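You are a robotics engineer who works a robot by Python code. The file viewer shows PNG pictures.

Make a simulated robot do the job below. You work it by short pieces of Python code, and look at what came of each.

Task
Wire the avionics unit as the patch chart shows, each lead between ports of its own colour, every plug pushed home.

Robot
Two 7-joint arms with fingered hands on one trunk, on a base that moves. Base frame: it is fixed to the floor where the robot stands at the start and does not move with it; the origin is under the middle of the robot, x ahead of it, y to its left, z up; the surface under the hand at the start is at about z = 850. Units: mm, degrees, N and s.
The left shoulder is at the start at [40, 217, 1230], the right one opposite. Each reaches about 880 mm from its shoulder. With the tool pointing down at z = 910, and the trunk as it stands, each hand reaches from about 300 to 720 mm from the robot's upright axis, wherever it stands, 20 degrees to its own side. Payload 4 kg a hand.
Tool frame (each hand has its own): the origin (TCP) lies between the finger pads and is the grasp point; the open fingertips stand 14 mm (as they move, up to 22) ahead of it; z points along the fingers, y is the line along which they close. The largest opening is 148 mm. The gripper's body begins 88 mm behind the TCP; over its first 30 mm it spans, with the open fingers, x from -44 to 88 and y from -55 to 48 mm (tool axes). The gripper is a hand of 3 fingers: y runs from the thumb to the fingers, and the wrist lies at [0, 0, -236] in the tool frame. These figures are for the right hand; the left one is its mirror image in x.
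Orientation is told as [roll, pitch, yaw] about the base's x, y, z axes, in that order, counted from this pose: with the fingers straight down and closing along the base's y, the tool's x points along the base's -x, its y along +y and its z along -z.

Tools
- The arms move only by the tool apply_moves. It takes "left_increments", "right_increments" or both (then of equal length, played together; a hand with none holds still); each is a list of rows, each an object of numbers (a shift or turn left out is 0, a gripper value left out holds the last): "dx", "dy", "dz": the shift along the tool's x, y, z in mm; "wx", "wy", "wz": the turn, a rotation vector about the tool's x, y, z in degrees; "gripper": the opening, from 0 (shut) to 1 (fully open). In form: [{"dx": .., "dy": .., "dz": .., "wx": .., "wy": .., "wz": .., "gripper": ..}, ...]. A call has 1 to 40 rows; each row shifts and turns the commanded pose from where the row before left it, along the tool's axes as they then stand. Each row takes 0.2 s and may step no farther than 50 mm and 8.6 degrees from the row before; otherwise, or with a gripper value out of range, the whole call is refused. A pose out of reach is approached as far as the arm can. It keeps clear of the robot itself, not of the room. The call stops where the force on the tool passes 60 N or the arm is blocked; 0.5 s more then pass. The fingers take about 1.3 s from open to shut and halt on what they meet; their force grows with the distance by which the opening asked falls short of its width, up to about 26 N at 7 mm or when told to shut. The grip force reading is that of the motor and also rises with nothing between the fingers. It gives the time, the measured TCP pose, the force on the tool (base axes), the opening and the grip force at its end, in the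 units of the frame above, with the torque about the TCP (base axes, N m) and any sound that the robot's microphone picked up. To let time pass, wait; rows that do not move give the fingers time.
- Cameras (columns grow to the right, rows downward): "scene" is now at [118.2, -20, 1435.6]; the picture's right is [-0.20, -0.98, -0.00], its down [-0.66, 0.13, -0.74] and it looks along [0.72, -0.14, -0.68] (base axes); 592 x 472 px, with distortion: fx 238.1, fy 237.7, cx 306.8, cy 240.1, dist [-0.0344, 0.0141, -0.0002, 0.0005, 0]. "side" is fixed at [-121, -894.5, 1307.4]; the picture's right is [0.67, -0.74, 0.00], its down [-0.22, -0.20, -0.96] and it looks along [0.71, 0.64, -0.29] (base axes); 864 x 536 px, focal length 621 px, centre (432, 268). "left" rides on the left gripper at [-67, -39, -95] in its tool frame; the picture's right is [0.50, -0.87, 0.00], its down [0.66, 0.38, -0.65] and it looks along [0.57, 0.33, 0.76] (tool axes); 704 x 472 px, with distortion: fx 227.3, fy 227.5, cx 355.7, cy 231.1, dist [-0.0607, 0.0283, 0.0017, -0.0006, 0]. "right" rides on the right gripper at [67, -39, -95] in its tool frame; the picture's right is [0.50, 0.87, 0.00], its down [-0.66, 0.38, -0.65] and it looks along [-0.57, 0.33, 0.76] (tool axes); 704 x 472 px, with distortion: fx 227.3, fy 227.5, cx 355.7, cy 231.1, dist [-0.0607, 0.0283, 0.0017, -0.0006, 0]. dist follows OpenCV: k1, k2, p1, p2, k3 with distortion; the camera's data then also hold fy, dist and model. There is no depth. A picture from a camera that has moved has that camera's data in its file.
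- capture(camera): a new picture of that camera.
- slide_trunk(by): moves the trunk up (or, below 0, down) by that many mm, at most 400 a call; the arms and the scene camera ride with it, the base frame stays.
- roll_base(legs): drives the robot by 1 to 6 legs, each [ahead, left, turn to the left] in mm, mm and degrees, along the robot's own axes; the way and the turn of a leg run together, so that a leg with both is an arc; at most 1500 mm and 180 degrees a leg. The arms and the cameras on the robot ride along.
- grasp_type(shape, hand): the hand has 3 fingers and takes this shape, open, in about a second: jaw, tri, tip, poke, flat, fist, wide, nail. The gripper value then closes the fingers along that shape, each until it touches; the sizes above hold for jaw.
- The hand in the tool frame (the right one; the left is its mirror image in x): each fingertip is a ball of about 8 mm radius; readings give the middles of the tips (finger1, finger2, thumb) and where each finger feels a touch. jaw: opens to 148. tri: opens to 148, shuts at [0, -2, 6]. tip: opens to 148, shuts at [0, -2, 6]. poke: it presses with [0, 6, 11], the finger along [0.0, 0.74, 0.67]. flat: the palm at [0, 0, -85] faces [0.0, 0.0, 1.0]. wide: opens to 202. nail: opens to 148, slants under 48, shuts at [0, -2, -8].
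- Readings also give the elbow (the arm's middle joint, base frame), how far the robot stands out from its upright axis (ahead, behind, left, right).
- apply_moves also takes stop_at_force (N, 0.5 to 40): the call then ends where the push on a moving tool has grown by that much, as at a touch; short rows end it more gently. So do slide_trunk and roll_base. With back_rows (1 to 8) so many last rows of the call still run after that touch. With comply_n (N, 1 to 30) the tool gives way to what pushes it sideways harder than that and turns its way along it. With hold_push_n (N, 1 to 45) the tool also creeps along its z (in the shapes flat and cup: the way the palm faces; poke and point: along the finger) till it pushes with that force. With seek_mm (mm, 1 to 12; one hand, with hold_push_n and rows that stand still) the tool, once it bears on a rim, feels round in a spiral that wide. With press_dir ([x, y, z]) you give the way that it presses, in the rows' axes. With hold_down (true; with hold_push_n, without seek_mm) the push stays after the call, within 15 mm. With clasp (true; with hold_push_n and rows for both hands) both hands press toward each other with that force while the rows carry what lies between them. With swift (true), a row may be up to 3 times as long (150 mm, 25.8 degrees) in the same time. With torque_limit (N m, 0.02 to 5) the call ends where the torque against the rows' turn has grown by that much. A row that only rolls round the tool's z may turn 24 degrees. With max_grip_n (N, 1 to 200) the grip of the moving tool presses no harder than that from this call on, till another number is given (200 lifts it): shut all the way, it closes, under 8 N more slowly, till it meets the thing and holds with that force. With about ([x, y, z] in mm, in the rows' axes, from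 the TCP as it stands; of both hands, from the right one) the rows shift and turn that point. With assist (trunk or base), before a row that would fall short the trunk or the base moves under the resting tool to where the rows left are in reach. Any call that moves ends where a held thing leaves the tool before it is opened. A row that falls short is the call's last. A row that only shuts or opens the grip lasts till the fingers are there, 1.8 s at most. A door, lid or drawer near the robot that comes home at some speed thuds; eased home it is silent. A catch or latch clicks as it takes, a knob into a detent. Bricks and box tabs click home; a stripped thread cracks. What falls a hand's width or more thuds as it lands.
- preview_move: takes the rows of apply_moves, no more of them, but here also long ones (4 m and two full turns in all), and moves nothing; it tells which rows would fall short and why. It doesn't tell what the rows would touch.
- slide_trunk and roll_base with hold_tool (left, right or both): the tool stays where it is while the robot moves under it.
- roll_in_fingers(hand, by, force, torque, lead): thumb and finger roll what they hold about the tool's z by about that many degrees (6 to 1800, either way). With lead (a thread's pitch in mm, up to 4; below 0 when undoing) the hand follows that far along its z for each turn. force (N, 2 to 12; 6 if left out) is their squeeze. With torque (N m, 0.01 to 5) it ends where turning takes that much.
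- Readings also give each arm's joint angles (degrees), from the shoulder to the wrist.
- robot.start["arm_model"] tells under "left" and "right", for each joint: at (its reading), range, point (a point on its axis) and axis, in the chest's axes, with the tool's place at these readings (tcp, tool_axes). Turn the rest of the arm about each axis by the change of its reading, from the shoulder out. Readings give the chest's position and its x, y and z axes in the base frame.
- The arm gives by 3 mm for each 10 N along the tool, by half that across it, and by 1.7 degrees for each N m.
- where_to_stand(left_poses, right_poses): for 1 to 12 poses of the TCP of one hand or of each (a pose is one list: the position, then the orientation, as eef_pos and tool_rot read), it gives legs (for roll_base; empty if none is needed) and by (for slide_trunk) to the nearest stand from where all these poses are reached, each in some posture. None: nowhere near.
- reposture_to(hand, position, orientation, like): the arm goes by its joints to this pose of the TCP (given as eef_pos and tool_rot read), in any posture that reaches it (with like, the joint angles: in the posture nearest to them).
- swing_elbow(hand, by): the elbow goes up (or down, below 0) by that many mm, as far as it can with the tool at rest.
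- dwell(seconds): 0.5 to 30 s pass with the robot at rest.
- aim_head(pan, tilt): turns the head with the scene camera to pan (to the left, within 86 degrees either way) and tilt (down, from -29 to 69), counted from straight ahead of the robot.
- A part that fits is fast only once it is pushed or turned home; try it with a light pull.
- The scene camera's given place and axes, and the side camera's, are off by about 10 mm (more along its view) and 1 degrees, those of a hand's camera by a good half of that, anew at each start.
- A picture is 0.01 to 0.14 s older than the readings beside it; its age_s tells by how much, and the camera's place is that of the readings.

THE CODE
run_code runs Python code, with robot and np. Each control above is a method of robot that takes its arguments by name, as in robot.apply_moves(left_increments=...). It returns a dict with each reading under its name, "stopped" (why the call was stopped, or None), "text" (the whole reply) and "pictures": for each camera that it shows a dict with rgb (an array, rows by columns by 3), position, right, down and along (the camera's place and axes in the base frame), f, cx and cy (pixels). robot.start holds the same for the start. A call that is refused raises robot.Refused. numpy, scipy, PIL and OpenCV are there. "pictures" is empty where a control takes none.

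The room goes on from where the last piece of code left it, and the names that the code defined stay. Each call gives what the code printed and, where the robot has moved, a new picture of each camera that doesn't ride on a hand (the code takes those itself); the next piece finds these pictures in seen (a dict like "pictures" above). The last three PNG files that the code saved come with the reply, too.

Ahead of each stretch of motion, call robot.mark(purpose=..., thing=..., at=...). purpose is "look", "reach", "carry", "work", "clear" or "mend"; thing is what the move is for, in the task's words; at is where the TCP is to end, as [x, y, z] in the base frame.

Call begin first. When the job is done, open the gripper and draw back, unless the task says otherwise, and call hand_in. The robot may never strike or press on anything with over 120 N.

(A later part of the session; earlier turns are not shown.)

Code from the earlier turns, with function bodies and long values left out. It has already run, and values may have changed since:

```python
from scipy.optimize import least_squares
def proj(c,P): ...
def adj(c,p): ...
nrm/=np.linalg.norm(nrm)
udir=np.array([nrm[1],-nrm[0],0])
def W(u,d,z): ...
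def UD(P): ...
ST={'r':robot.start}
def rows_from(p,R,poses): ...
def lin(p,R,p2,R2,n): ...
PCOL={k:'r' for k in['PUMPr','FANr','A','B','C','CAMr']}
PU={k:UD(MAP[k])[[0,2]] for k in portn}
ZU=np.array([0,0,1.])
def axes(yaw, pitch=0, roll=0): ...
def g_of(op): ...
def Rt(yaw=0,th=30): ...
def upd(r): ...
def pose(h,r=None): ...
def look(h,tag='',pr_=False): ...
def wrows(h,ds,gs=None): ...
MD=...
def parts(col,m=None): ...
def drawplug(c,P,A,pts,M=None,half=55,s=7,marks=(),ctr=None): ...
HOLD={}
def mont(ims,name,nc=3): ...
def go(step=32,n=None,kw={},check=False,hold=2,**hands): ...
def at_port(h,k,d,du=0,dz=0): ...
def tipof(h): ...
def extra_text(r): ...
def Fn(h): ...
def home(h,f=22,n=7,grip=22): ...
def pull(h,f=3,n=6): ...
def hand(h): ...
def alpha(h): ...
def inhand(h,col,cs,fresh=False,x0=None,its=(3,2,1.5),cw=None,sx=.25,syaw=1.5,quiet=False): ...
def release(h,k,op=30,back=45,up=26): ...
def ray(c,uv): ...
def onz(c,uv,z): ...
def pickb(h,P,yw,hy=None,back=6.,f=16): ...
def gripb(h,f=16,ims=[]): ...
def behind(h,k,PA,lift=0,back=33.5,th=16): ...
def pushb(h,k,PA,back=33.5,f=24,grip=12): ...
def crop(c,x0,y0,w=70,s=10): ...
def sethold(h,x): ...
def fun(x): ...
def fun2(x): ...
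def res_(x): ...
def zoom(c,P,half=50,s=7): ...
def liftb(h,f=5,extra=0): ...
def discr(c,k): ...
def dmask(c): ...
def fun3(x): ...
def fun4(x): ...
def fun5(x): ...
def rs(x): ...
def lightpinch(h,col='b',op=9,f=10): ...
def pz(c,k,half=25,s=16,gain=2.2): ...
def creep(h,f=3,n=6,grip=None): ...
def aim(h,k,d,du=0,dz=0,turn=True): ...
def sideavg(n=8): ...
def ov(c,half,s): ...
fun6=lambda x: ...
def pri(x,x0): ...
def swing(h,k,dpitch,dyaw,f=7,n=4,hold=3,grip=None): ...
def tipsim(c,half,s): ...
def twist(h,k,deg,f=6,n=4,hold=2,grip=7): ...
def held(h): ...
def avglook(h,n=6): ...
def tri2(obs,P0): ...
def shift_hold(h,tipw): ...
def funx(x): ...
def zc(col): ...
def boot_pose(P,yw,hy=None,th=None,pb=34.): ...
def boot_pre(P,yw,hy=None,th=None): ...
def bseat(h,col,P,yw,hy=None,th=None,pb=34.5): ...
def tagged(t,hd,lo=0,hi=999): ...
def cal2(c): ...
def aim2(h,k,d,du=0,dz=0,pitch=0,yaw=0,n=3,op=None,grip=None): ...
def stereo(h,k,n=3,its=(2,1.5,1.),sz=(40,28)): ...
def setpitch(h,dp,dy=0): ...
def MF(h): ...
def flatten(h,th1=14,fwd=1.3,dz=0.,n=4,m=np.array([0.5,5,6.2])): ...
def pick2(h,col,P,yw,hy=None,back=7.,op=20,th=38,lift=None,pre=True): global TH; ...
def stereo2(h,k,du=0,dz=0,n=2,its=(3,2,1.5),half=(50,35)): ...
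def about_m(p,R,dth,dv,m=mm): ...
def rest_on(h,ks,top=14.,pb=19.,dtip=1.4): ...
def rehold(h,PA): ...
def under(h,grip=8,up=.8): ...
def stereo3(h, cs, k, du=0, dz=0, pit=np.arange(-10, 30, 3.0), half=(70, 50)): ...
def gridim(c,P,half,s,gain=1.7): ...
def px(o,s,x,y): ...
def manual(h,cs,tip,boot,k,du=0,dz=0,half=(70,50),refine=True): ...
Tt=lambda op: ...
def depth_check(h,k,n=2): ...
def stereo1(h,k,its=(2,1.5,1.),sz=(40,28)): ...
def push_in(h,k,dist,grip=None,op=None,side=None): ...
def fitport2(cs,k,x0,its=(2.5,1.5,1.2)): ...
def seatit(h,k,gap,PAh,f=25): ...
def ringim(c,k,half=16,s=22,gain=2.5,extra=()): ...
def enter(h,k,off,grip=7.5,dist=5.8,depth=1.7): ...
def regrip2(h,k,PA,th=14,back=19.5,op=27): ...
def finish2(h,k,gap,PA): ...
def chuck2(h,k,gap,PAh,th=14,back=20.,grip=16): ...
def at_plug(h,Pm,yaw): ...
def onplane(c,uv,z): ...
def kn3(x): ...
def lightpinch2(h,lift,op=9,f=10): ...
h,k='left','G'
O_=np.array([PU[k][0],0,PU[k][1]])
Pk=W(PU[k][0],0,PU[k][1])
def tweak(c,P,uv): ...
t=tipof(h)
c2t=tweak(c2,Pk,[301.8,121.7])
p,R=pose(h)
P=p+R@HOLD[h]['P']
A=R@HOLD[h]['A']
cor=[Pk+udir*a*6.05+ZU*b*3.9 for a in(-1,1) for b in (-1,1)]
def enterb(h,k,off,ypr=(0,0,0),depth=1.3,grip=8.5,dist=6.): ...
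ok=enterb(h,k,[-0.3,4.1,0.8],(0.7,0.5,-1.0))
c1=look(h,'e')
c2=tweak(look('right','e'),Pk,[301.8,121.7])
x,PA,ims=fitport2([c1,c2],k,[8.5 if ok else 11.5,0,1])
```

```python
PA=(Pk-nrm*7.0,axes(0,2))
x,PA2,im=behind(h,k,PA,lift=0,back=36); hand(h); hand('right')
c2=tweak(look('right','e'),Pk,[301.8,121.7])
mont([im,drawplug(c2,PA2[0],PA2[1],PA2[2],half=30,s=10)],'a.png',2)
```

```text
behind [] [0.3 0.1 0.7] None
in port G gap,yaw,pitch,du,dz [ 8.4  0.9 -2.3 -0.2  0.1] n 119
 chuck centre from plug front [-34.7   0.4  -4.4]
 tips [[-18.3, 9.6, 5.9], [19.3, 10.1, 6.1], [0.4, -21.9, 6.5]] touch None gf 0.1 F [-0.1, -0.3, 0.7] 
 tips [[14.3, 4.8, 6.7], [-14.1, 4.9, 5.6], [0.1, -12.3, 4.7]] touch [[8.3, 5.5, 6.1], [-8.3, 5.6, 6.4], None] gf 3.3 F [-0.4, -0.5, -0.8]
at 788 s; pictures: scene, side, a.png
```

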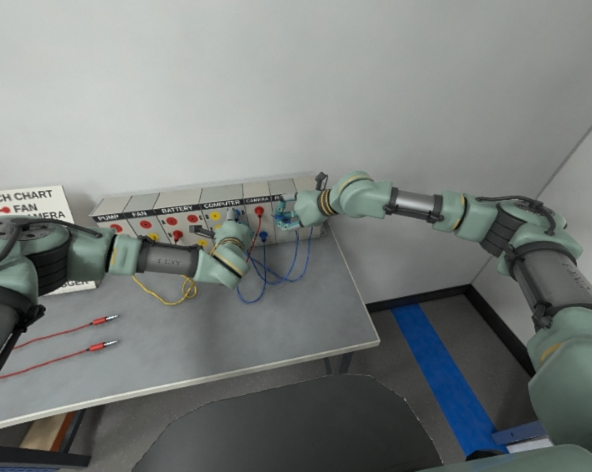

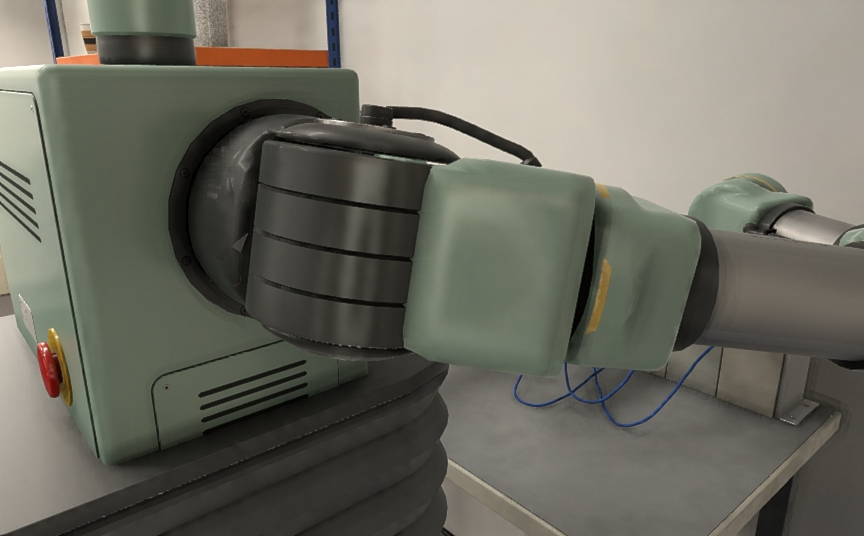

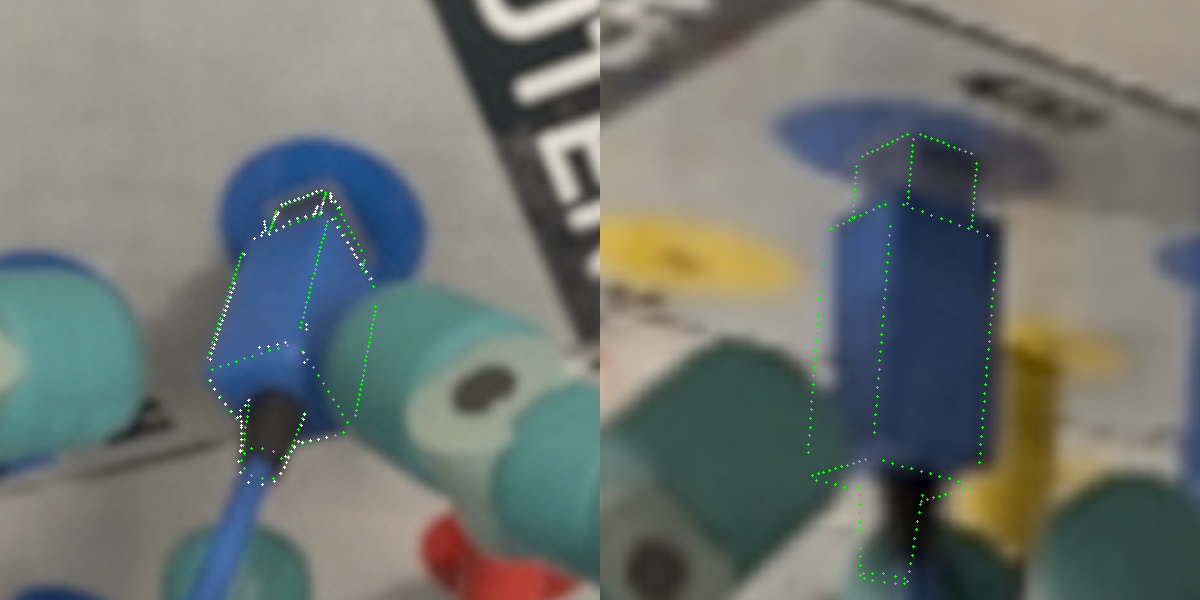

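```python
c1=look(h,'e')
x,PA2,ims=fitport2([c1,c2],k,[7.3,0,2])
PA3=(Pk-nrm*float(np.clip(x[0],6.5,8)),axes(0,float(np.clip(x[2],0,2))))
sn=pushb(h,k,PA3,back=34,f=24,grip=11); print(sn)
if not sn: sn=home(h,30,6,12); print(sn)
c2=tweak(look('right','e'),Pk,[301.8,121.7])
mont([drawplug(c2,Pk-nrm*1.,axes(0),parts('b')[:1],half=30,s=10)],'a.png',2)
```

```text
in port G gap,yaw,pitch,du,dz [ 7.6  0.   2.  -0.1  0.2] n [83, 110] 20.3
 tips [[-8.8, 6.3, 5.9], [9.5, 4.8, 5.9], [0.2, -7.8, 4.0]] touch [[-6.9, 5.1, 15.1], [7.4, 5.1, 13.8], [0.2, -8.0, 10.7]] gf 10.8 F [-3.7, 0.6, 0.9] 
home t 797.2 F [-2.3 24.3  3.1] tip d -6.6 [] gf 11.5
 tips [[-8.7, 7.2, 6.1], [9.8, 6.1, 6.6], [0.3, -6.9, 2.1]] touch [[-7.0, 5.4, 13.7], [8.3, 5.7, 13.9], [0.7, -7.3, 11.3]] gf 11.5 F [-23.8, 5.2, 3.1] 
False
home t 799.1 F [-4.4 31.2  3.7] tip d -7.0 [] gf 12.1
False
at 801 s; pictures: scene, side, a.png
```

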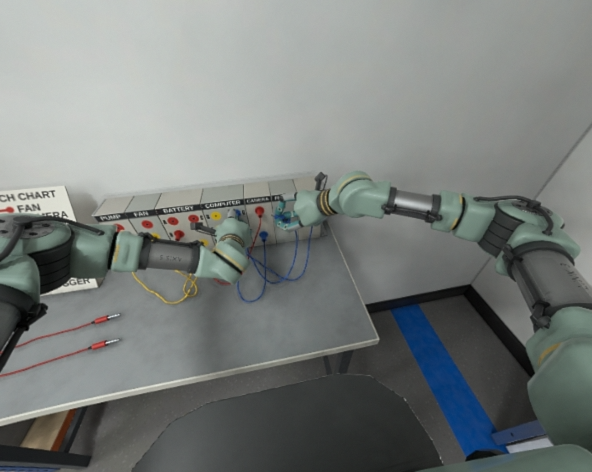

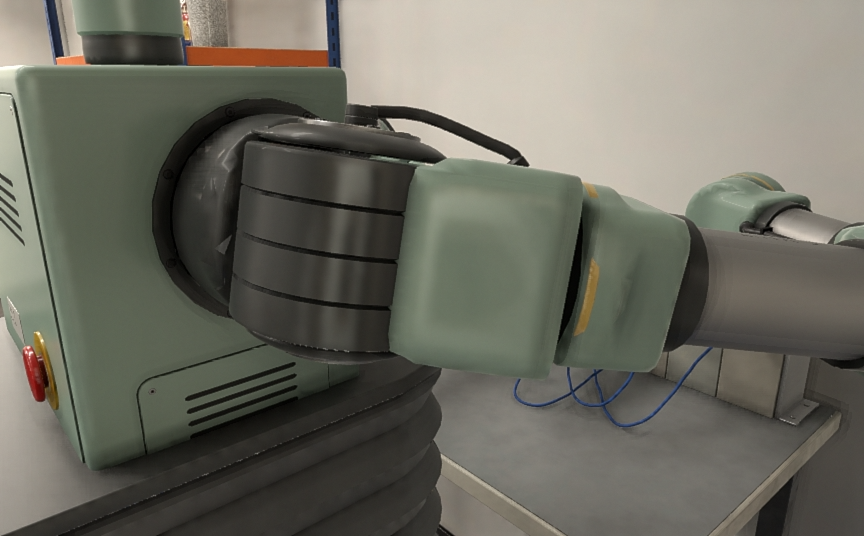

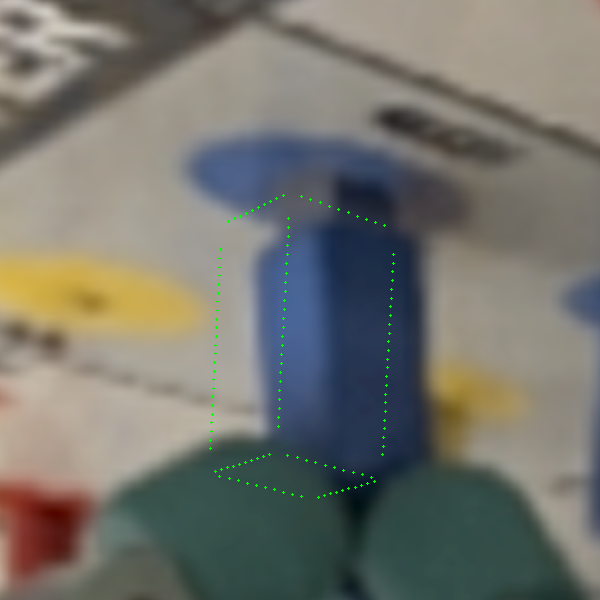

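```python
print(ST['r']['text'])
c1=look(h,'e',True); c2=look('right','e',True)
x,PA2,ims=fitport2([c1,c2],k,[6,0,3]); p,R=pose(h); print(PA2[1].T@(p+R@[0,.8,6]-PA2[0]), UD(p+R@[0,.8,6])-O_)
mont(ims,'a.png',2)
```

```text
t: 799.1
left_eef_pos: [748.7, -464.4, 999.2]
left_tool_rot: [-73.6, -0.1, 82.7]
left_wrist_force: [-30.4, 8.2, 3.7]
left_mean force: [-27.23, 6.48, 4.09]
left_moment: [0.05, 0.09, 0.16]
left_opening: 7.4
left_finger_force: 12.1
left_shape: jaw
left_fingertips: [[-8.9, 8.0, 6.1], [9.4, 6.5, 7.6], [-0.1, -6.2, 1.8]]
left_touch: [[-6.8, 5.7, 14.1], [8.0, 6.4, 13.4], [-0.4, -5.7, 10.3]]
left_joint angles: [89.5, 18.0, -120.5, 97.5, 30.7, -87.9, -36.9]
left_elbow: [486.2, -197.3, 1210.5]
right_eef_pos: [678.6, -589.7, 1041.4]
right_tool_rot: [-56.8, 0.1, 130.8]
right_wrist_force: [0.0, -0.4, -1.0]
right_mean force: [-0.13, -0.02, -0.16]
right_moment: [0.01, 0.02, -0.03]
right_opening: 12.7
right_finger_force: 2.6
right_shape: jaw
right_fingertips: [[14.3, 4.8, 6.7], [-14.1, 4.9, 5.6], [0.1, -12.3, 4.7]]
right_touch: [[7.7, 4.7, 5.8], [-8.1, 5.4, 5.8], -]
right_joint angles: [78.5, 40.3, -83.4, 100.1, 75.4, -41.3, -149.6]
right_elbow: [335.1, -923.4, 1174.0]
left joints allow a turn about the tool's z of: [150.0, -290.0]
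trunk travel left (down, up): [-397.0, 109.0]
robot x, y, heading: [61.1, -455.7, -6.9]
stands out: [704.0, 276.0, 377.0, 500.0]
chest position: [55.9, -453.4, 1228.5]
chest axes: [[0.9928, -0.1197, 0.0011], [0.1197, 0.9928, 0.0], [-0.0011, 0.0001, 1.0]]
head pan, tilt: [-11.3, 42.4]
left ports ['BATy', 'D', 'G'] vis-read [-2.4  0.6  0.1] maxres 0.2785072902051411
right ports ['C', 'D', 'RAD'] vis-read [ 0.7 -1.  -1.7] maxres 0.2696747214118318
in port G gap,yaw,pitch,du,dz [ 6.   2.5  8.3 -0.   0. ] n [76, 81] 21.7
[-33.3   1.6   5.6] [ 0.1 39.7 -0.1]
at 805 s; pictures: a.png
```

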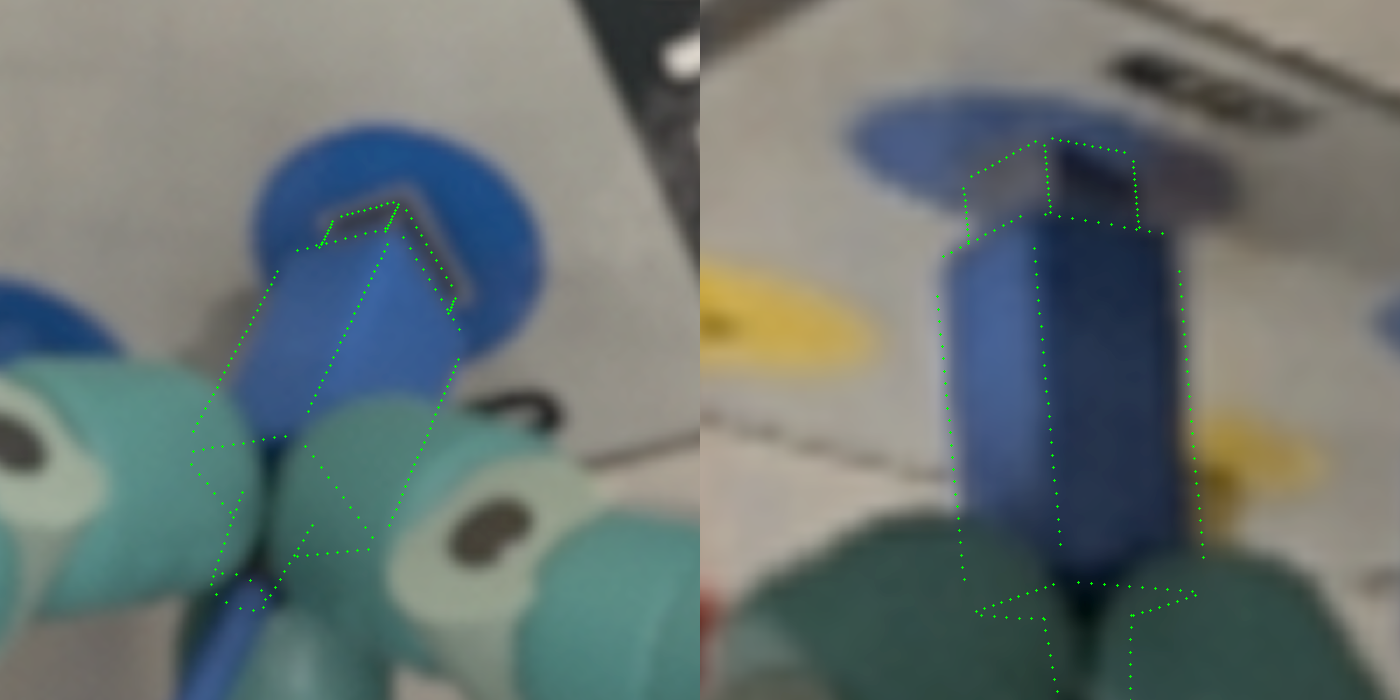

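```python
def nudge(h,du,dz,f=25,n=3,hold=3,grip=12):
    R=pose(h)[1]
    r=upd(robot.apply_moves(**{h+'_increments':wrows(h,[(udir*du+ZU*dz)/n]*n+[0*ZU]*hold)},hold_push_n=f,press_dir=[float(v) for v in R.T@nrm],max_grip_n=grip))
    print('nudge F',Fn(h),'tip d',UD(tipof(h))[1].round(1),extra_text(r)); hand(h); return 'snap' in str(r.get('heard'))
sn=nudge(h,-1.3,3.); print(sn)
c1=look(h,'e'); c2=look('right','e')
x,PA2,ims=fitport2([c1,c2],k,[1.5 if sn else 5.5,0,1]); mont(ims,'a.png',2)
```

```text
nudge F [-1.  23.5  1.3] tip d -7.6 []
 tips [[-8.9, 8.0, 6.1], [9.4, 6.5, 7.6], [0.8, -6.0, 3.0]] touch [[-7.5, 6.1, 13.9], [8.0, 6.4, 14.0], [0.4, -6.3, 9.2]] gf 12.4 F [-23.2, 3.9, 1.3] 
False
in port G gap,yaw,pitch,du,dz [ 5.8  1.7  6.  -0.2  0. ] n [67, 68] 13.4
at 812 s; pictures: scene, side, a.png
```

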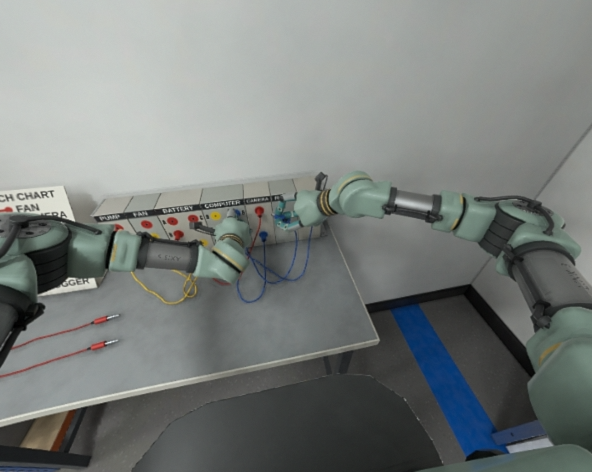

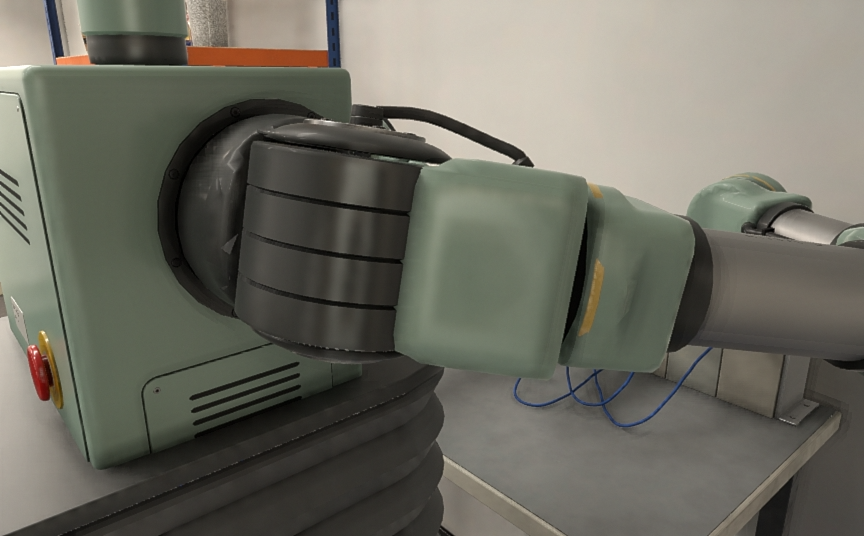

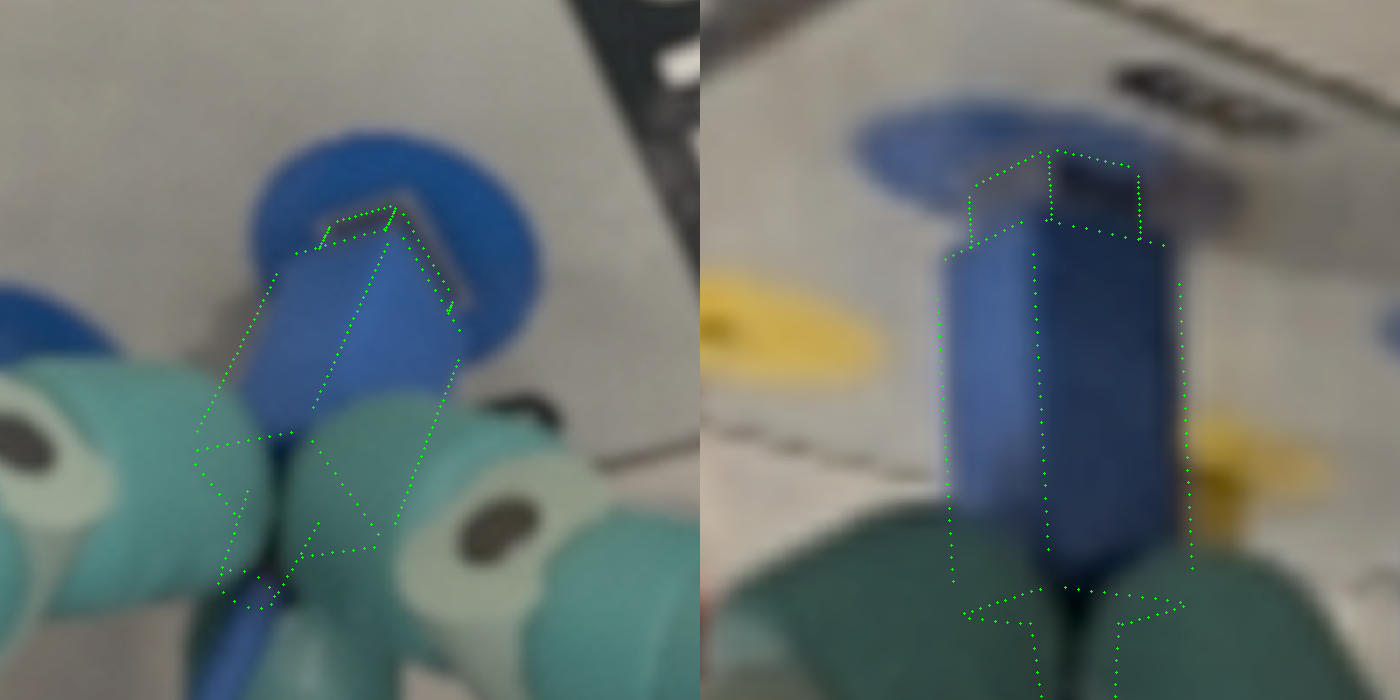

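```python
sn=nudge(h,-1.,3.5,f=28,hold=4); print(sn)
c1=look(h,'e'); c2=look('right','e')
x,PA2,ims=fitport2([c1,c2],k,[1.5 if sn else 5.,0,1]); mont(ims,'a.png',2); hand('right')
```

```text
nudge F [-2.  28.6 -1.6] tip d -12.9 ['heard: snap']
 tips [[-8.9, 8.0, 6.1], [9.8, 6.1, 5.4], [0.8, -6.0, 3.0]] touch [[-7.8, 6.4, 13.8], [8.5, 5.1, 14.7], [0.0, -6.0, 11.1]] gf 11.8 F [-28.1, 5.5, -1.6] snap
True
in port G gap,yaw,pitch,du,dz [ 1.1 -0.6 -2.  -0.   0. ] n [35, 50] 4.2
 tips [[14.3, 4.8, 6.7], [-14.1, 4.9, 5.6], [0.1, -12.3, 4.7]] touch [[8.5, 5.2, 5.7], [-8.0, 5.1, 6.4], None] gf 3.5 F [0.1, 0.0, -0.5] snap
at 820 s; pictures: scene, side, a.png
```

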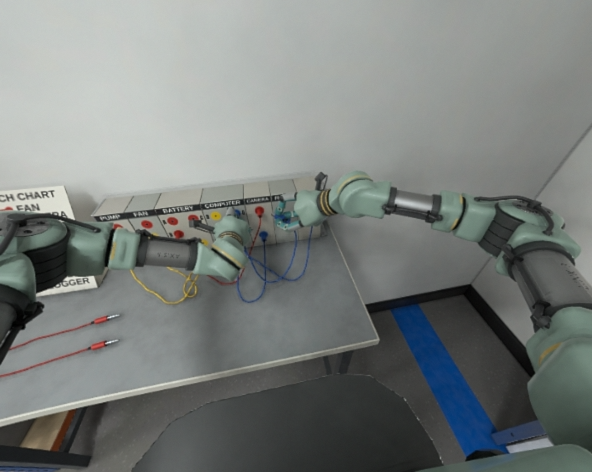

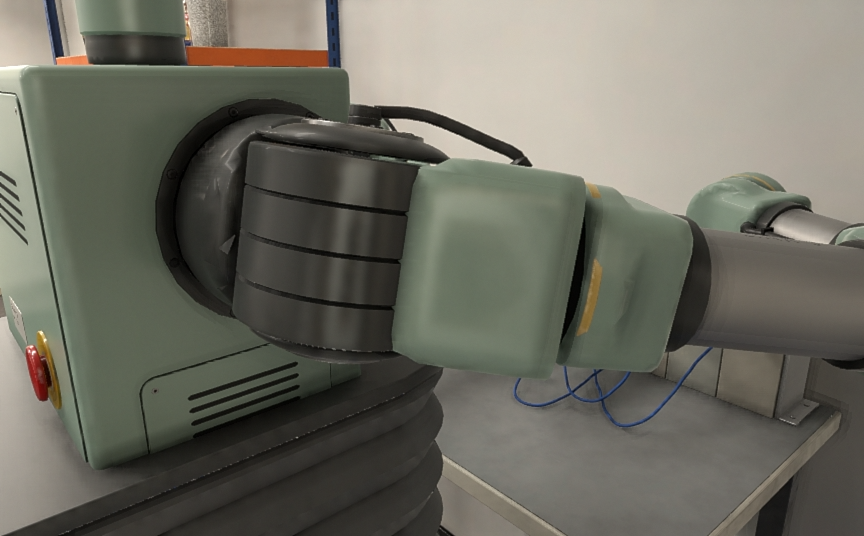

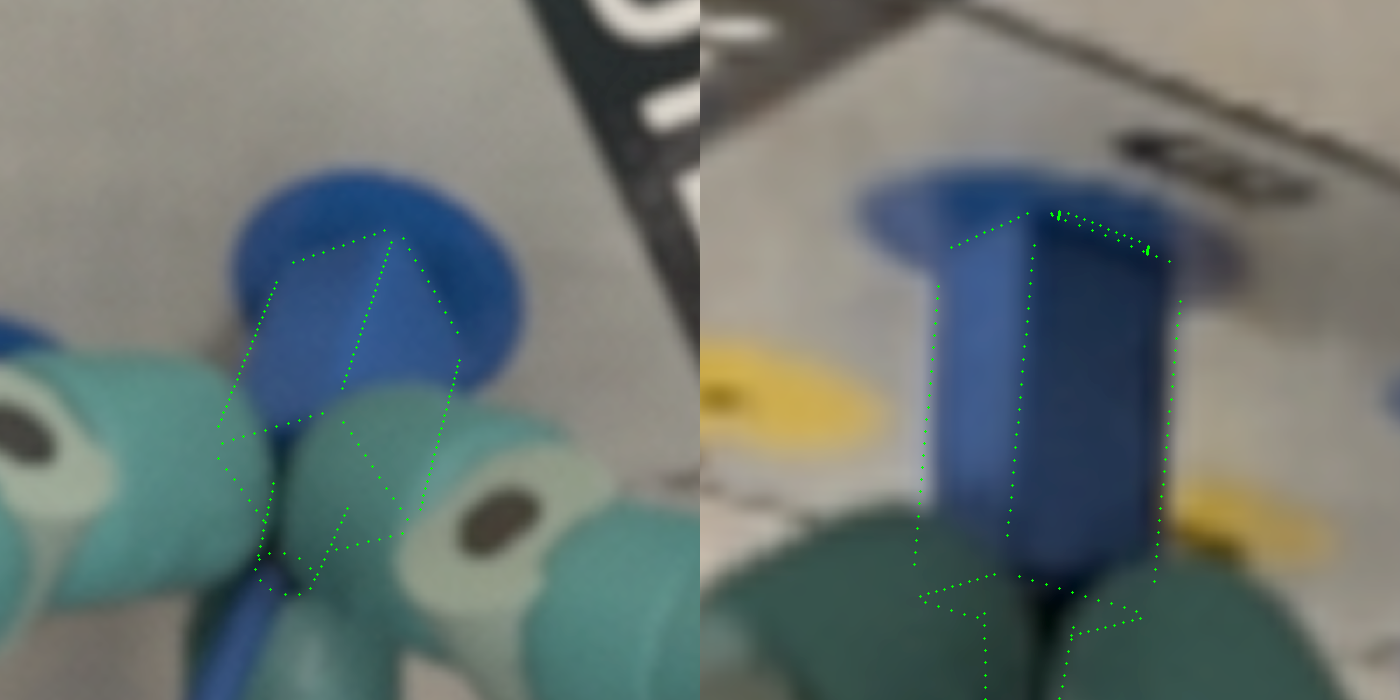

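```python
ok=pull(h,2.5,9); print(ok)
if ok:
    ims=release(h,k,30,42,24)
    h,k='right','RAD'; O_=np.array([PU[k][0],0,PU[k][1]]); Pk=W(PU[k][0],0,PU[k][1])
    x=HOLD[h]['x'].copy(); x[4]=8; x[5]=0; sethold(h,x)
    p1,R1=at_port(h,k,15)
    robot.mark(purpose='carry',thing='blue plug to the RADIO port',at=list(p1))
    r=go(step=24,check=True,right=dict(wp=[(W(492,92,1005),Rt(20,36)),(p1,R1)]),left=dict(wp=[(W(345,104,1012),Rt(-50,28))]))
    hand(h)
    c1=look(h,'s',True); c2=look('left','s',True)
    mont([c1['rgb'],c2['rgb']],'b.png',2)
    mont([gridim(c1,tipof(h)-nrm*15,50,7),gridim(c2,tipof(h)-nrm*15,35,10)],'a.png',2); print([proj(c_,Pk) for c_ in (c1,c2)])
```

```text
pull F [ 1.6 -2.8 -1.7] went back 3.5 []
True
in port G gap,yaw,pitch,du,dz [ 0.2  0.5 -0.9  0.  -0. ] n 121
 tips [[14.3, 4.8, 6.7], [-14.1, 4.9, 5.6], [0.1, -12.3, 4.7]] touch [[8.5, 4.3, 7.0], [-8.5, 4.9, 5.5], None] gf 4.0 F [0.3, 0.4, -0.3] 
right ports ['RAD'] vis-read [ 0.4 -0.5 -1.6] maxres 0.018730533520965764
left ports [] vis-read [ 0.6 -0.  -0.7] maxres None
origin 298 149 scale 7
origin 347 116 scale 10
[array([[325.5, 165.8]]), array([[381.2, 126.1]])]
at 836 s; pictures: scene, side, b.png, a.png
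```

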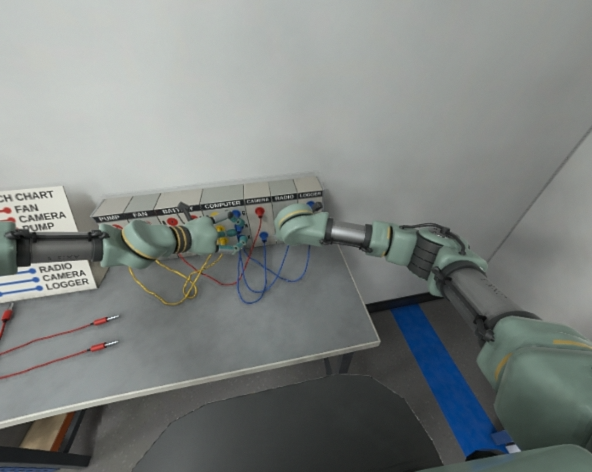

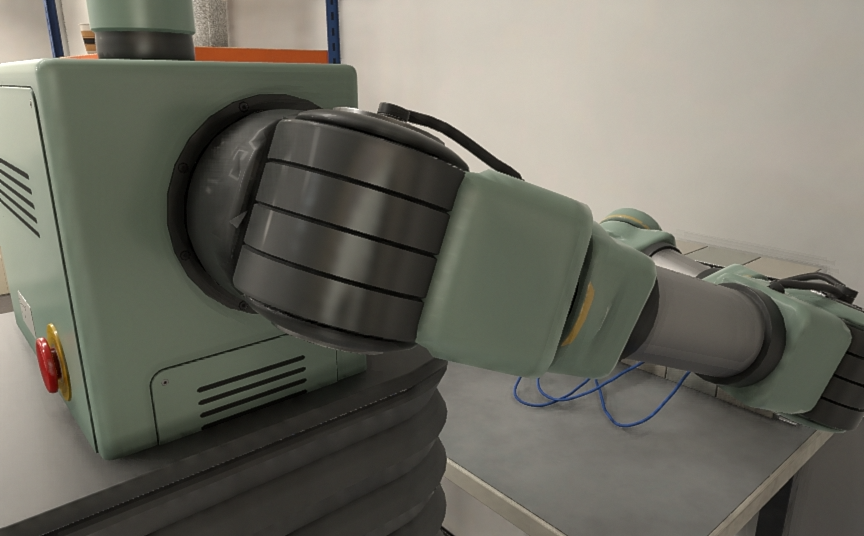

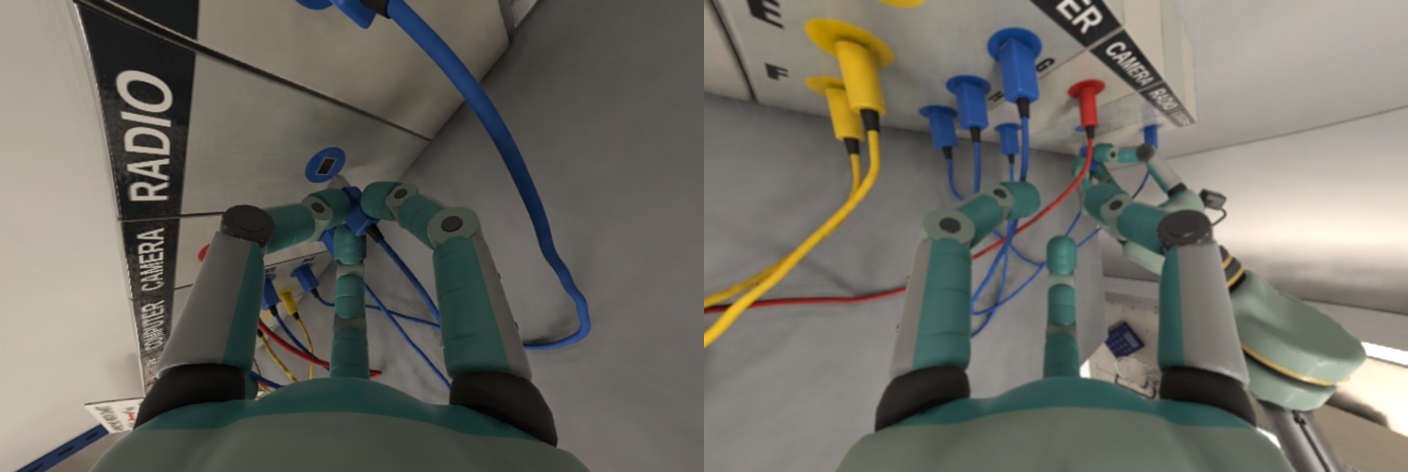

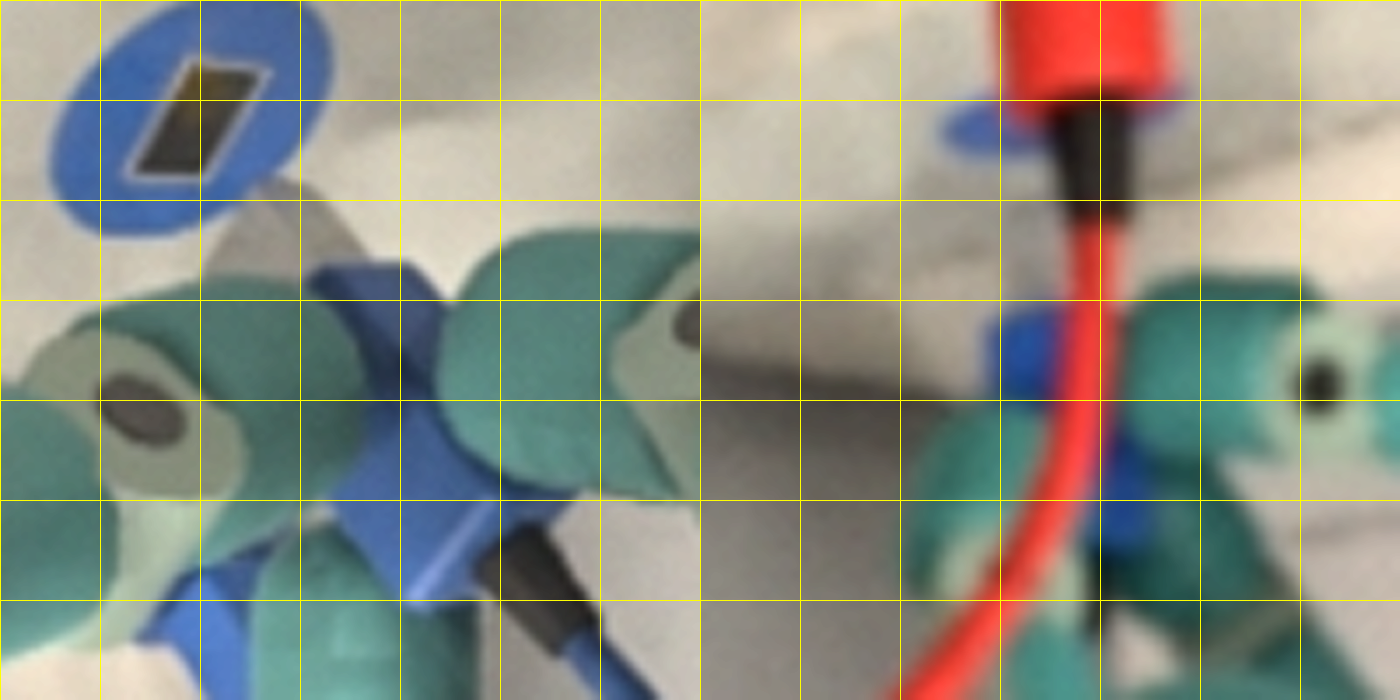

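```python
inhand(h,'b',[c1]); alpha(h); print(UD(tipof(h))-O_)
p,R=pose(h); P=p+R@HOLD[h]['P']; A=R@HOLD[h]['A']
mont([drawplug(c_,P,A,parts('b'),half=hf,s=350//hf,marks=[Pk]) for c_,hf in zip((c1,c2),(50,35))],'a.png',2)
```

```text
right in tool [-0.9 -7.1 22.1  0.4  9.5  0.4] n [108] | tip udz [485.9  13.  947.4] ypr [1.7 1.9 0.8]
 tips from plug front (along, side, up) [-19.9  -0.8   2. ] thumb [-9.3 -0.8 15.6] gap 28.4
[-2.3 13.   0.3]
at 836 s; pictures: a.png
```

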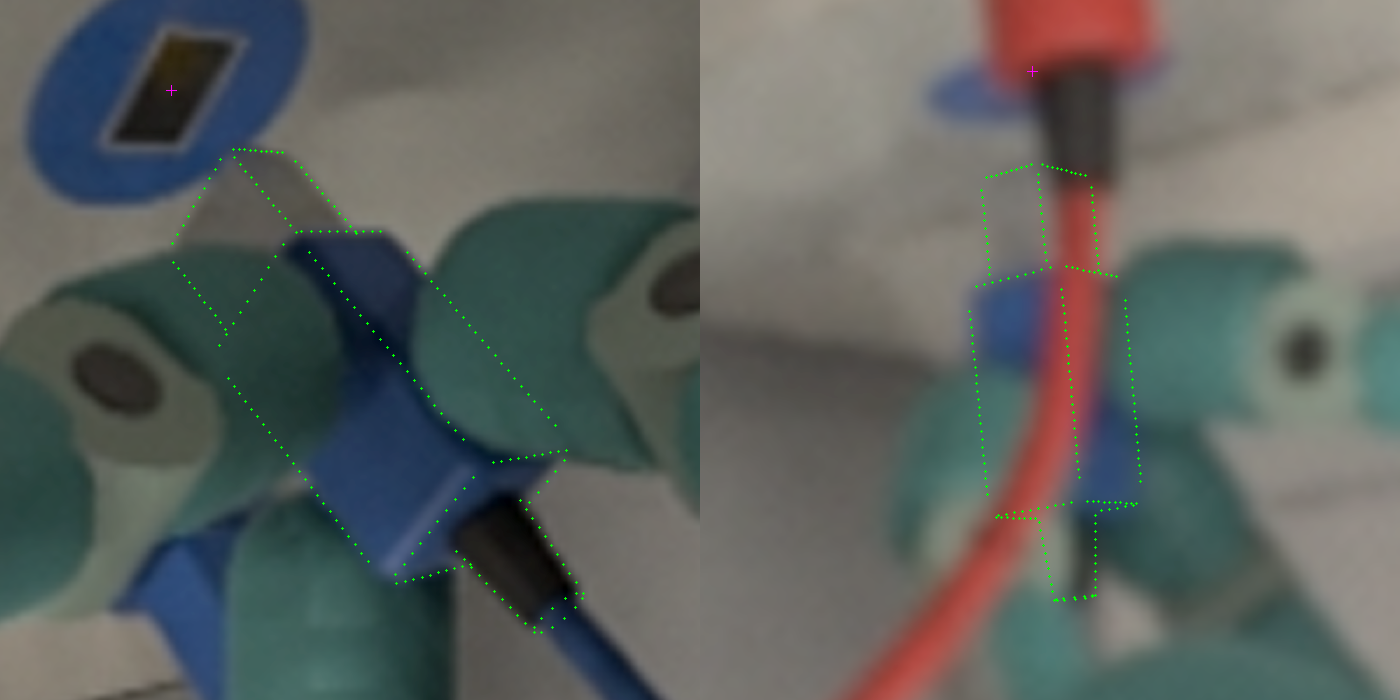

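```python
def aim3(h,k,d,other=None,du=0,dz=0,pitch=0,yaw=0,n=4,op=3,grip=6):
    H=HOLD[h]; p,R=pose(h); R1=axes(yaw,pitch)@H['A'].T; p1=W(PU[k][0]+du,d,PU[k][1]+dz)-R1@(H['P']+H['A'][:,0]*MD[H['col']]['pl'])
    ps=lin(p,R,p1,R1,n)+[(p1,R1)]*2; kw=dict(max_grip_n=grip) if grip else {}
    if op is not None: ps[0]=ps[0]+(g_of(op),)
    kw[h+'_increments']=rows_from(p,R,ps)
    if other is not None:
        o='left' if h=='right' else 'right'; po,Ro=pose(o); kw[o+'_increments']=rows_from(po,Ro,lin(po,Ro,other[0],other[1],n)+[other]*2)
    r=upd(robot.apply_moves(**kw)); hand(h)
aim3(h,k,4.8,(W(345,104,1062),Rt(-50,32)))
c1=look(h,'s',True); c2=look('left','s',True)
mont([gridim(c1,tipof(h)-nrm*6,35,10),gridim(c2,tipof(h)-nrm*6,17,20)],'a.png',2)
print([proj(c_,Pk) for c_ in (c1,c2)]); mont([c1['rgb'],c2['rgb']],'b.png',2)
```

```text
tips [[12.6, 2.9, 6.2], [-14.3, 4.6, 5.8], [0.0, -9.8, 2.2]] touch [[7.8, 3.6, 5.8], [-8.1, 3.7, 6.7], [0.0, -4.7, 7.9]] gf 5.8 F [-0.1, -0.3, -0.9] 
right ports [] vis-read [-0.   0.2 -0.9] maxres None
left ports ['D'] vis-read [-1.2 -2.2  0.2] maxres 0.04257099471820425
origin 303 153 scale 10
origin 345 120 scale 20
[array([[330.8, 179.1]]), array([[360.3, 130.3]])]
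at 840 s; pictures: scene, side, a.png, b.png
```

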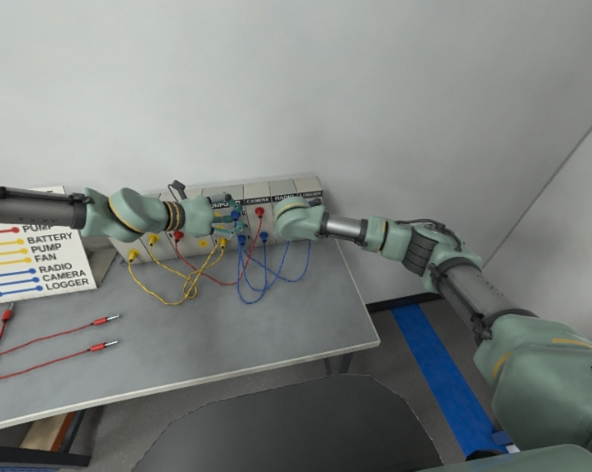

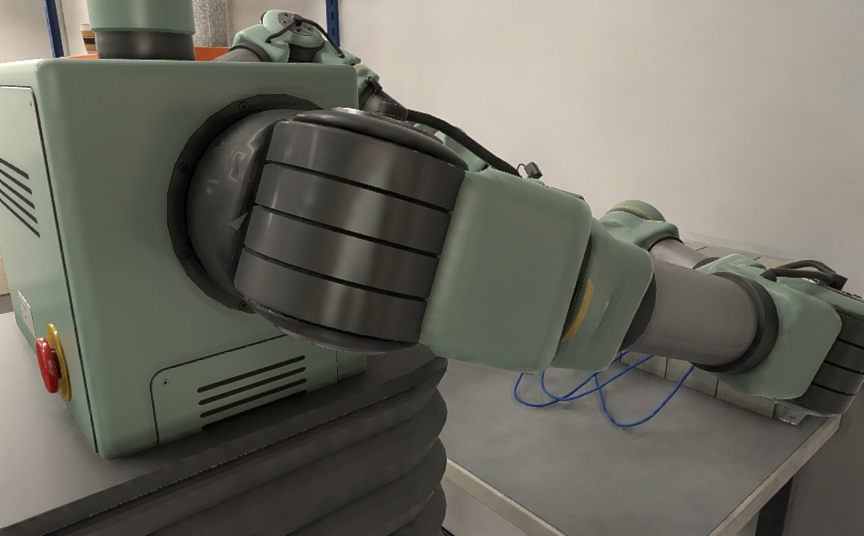

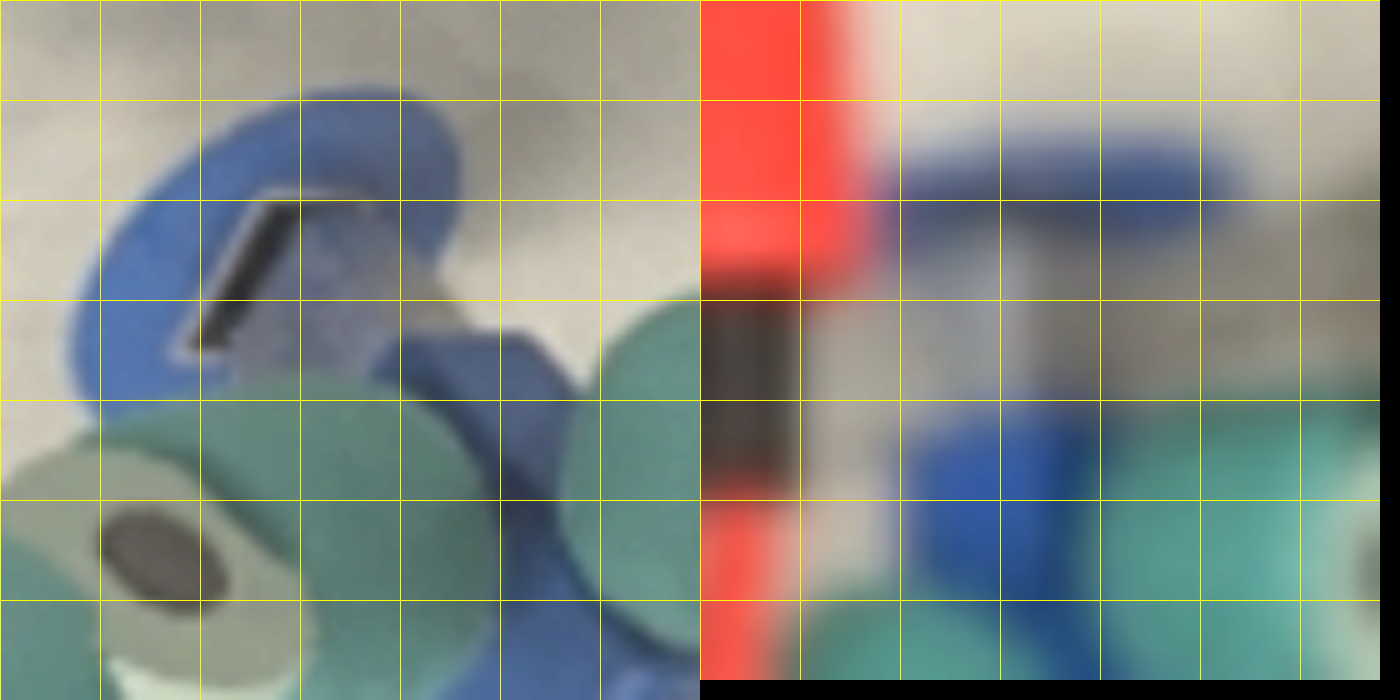

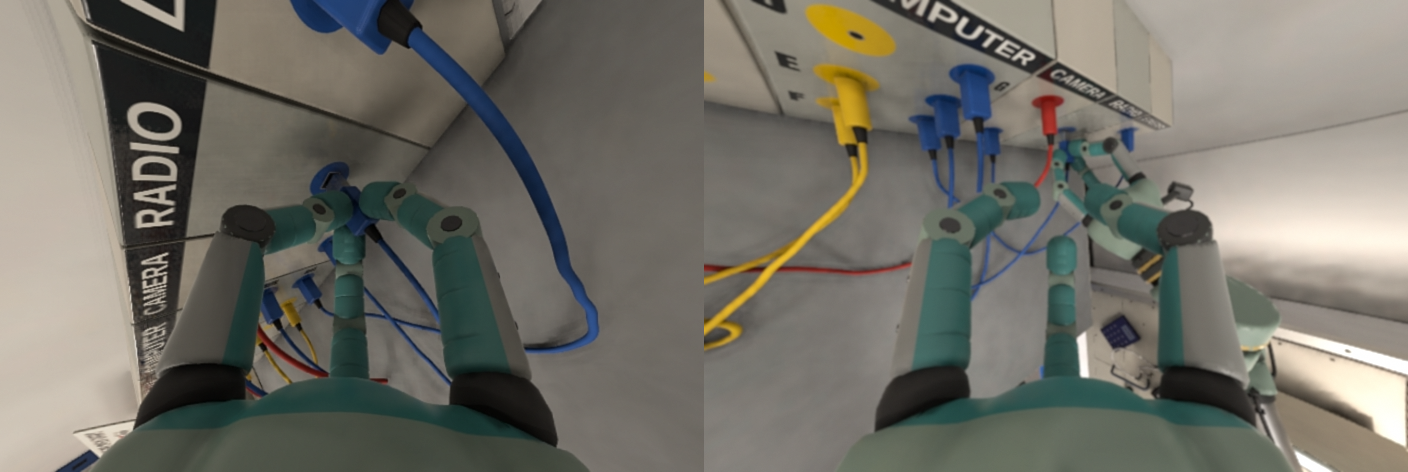

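```python
c1t=tweak(c1,Pk,[329.8,180.4]); c2t=tweak(c2,Pk,[361.4,129.8])
inhand(h,'b',[c1t,c2t],x0=HOLD[h]['x'],its=(2.5,1.5,1.),sx=3,syaw=3); alpha(h); print(UD(tipof(h))-O_)
p,R=pose(h); P=p+R@HOLD[h]['P']; A=R@HOLD[h]['A']
cor=[Pk+udir*a*6.05+ZU*b*3.9 for a in(-1,1) for b in (-1,1)]
mont([drawplug(c_,P,A,parts('b'),half=hf,s=350//hf,marks=cor) for c_,hf in zip((c1t,c2t),(50,25))],'a.png',2)
```

```text
right in tool [-1.5 -6.7 24.9 -1.7 11.4 -0.4] n [90, 58] | tip udz [489.    2.1 946.5] ypr [-2.   1.8 -1.1]
 tips from plug front (along, side, up) [-20.8  -1.3   5.7] thumb [-14.1  -2.1  18.1] gap 26.9
[ 0.8  2.1 -0.6]
at 840 s; pictures: a.png
```

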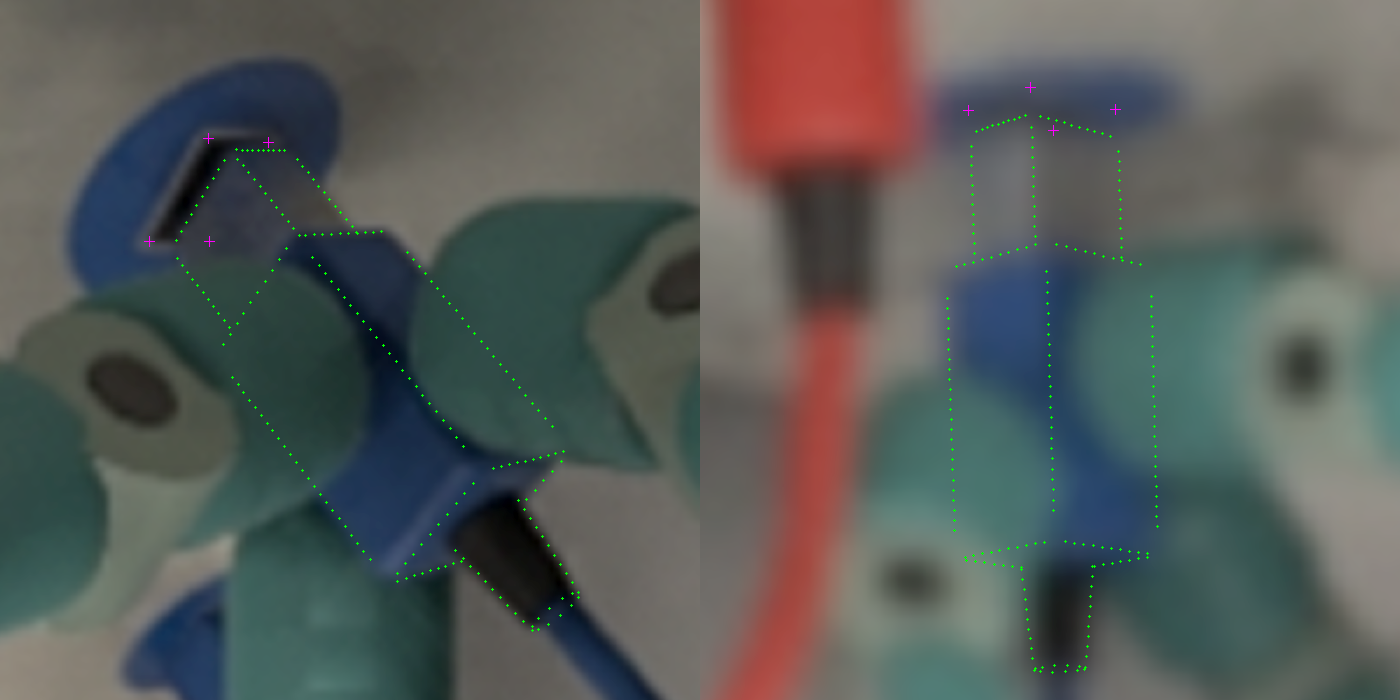

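```python
ok=enterb(h,k,[1.05,2.5,-0.25],(-1.2,1.,-1.5),depth=1.5); print(ok)
c1=look(h,'e'); c2=tweak(look('left','e'),Pk,[361.4,129.8])
x,PA,ims=fitport2([c1,c2],k,[7.5 if ok else 11.5,0,1]); mont(ims,'a.png',2)
```

```text
mouth F [ 0.   0.4 -0.2]
 tips [[13.7, 3.3, 5.8], [-14.3, 4.6, 5.8], [0.0, -9.8, 2.2]] touch [[8.2, 4.5, 5.3], [-7.7, 5.5, 6.1], None] gf 5.6 F [-1.0, -0.2, -0.3] 
pushed F [0.7 3.9 0.1]
 tips [[13.1, 3.5, 5.1], [-14.3, 4.6, 5.8], [-0.7, -8.4, 3.4]] touch [[7.9, 4.2, 5.6], [-8.3, 3.5, 5.1], [0.0, -3.3, 7.0]] gf 8.6 F [-3.9, -0.5, 0.3] 
True
in port RAD gap,yaw,pitch,du,dz [ 6.9  0.5  2.8 -0.1  0.1] n [49, 39] 11.8
at 843 s; pictures: scene, side, a.png
```

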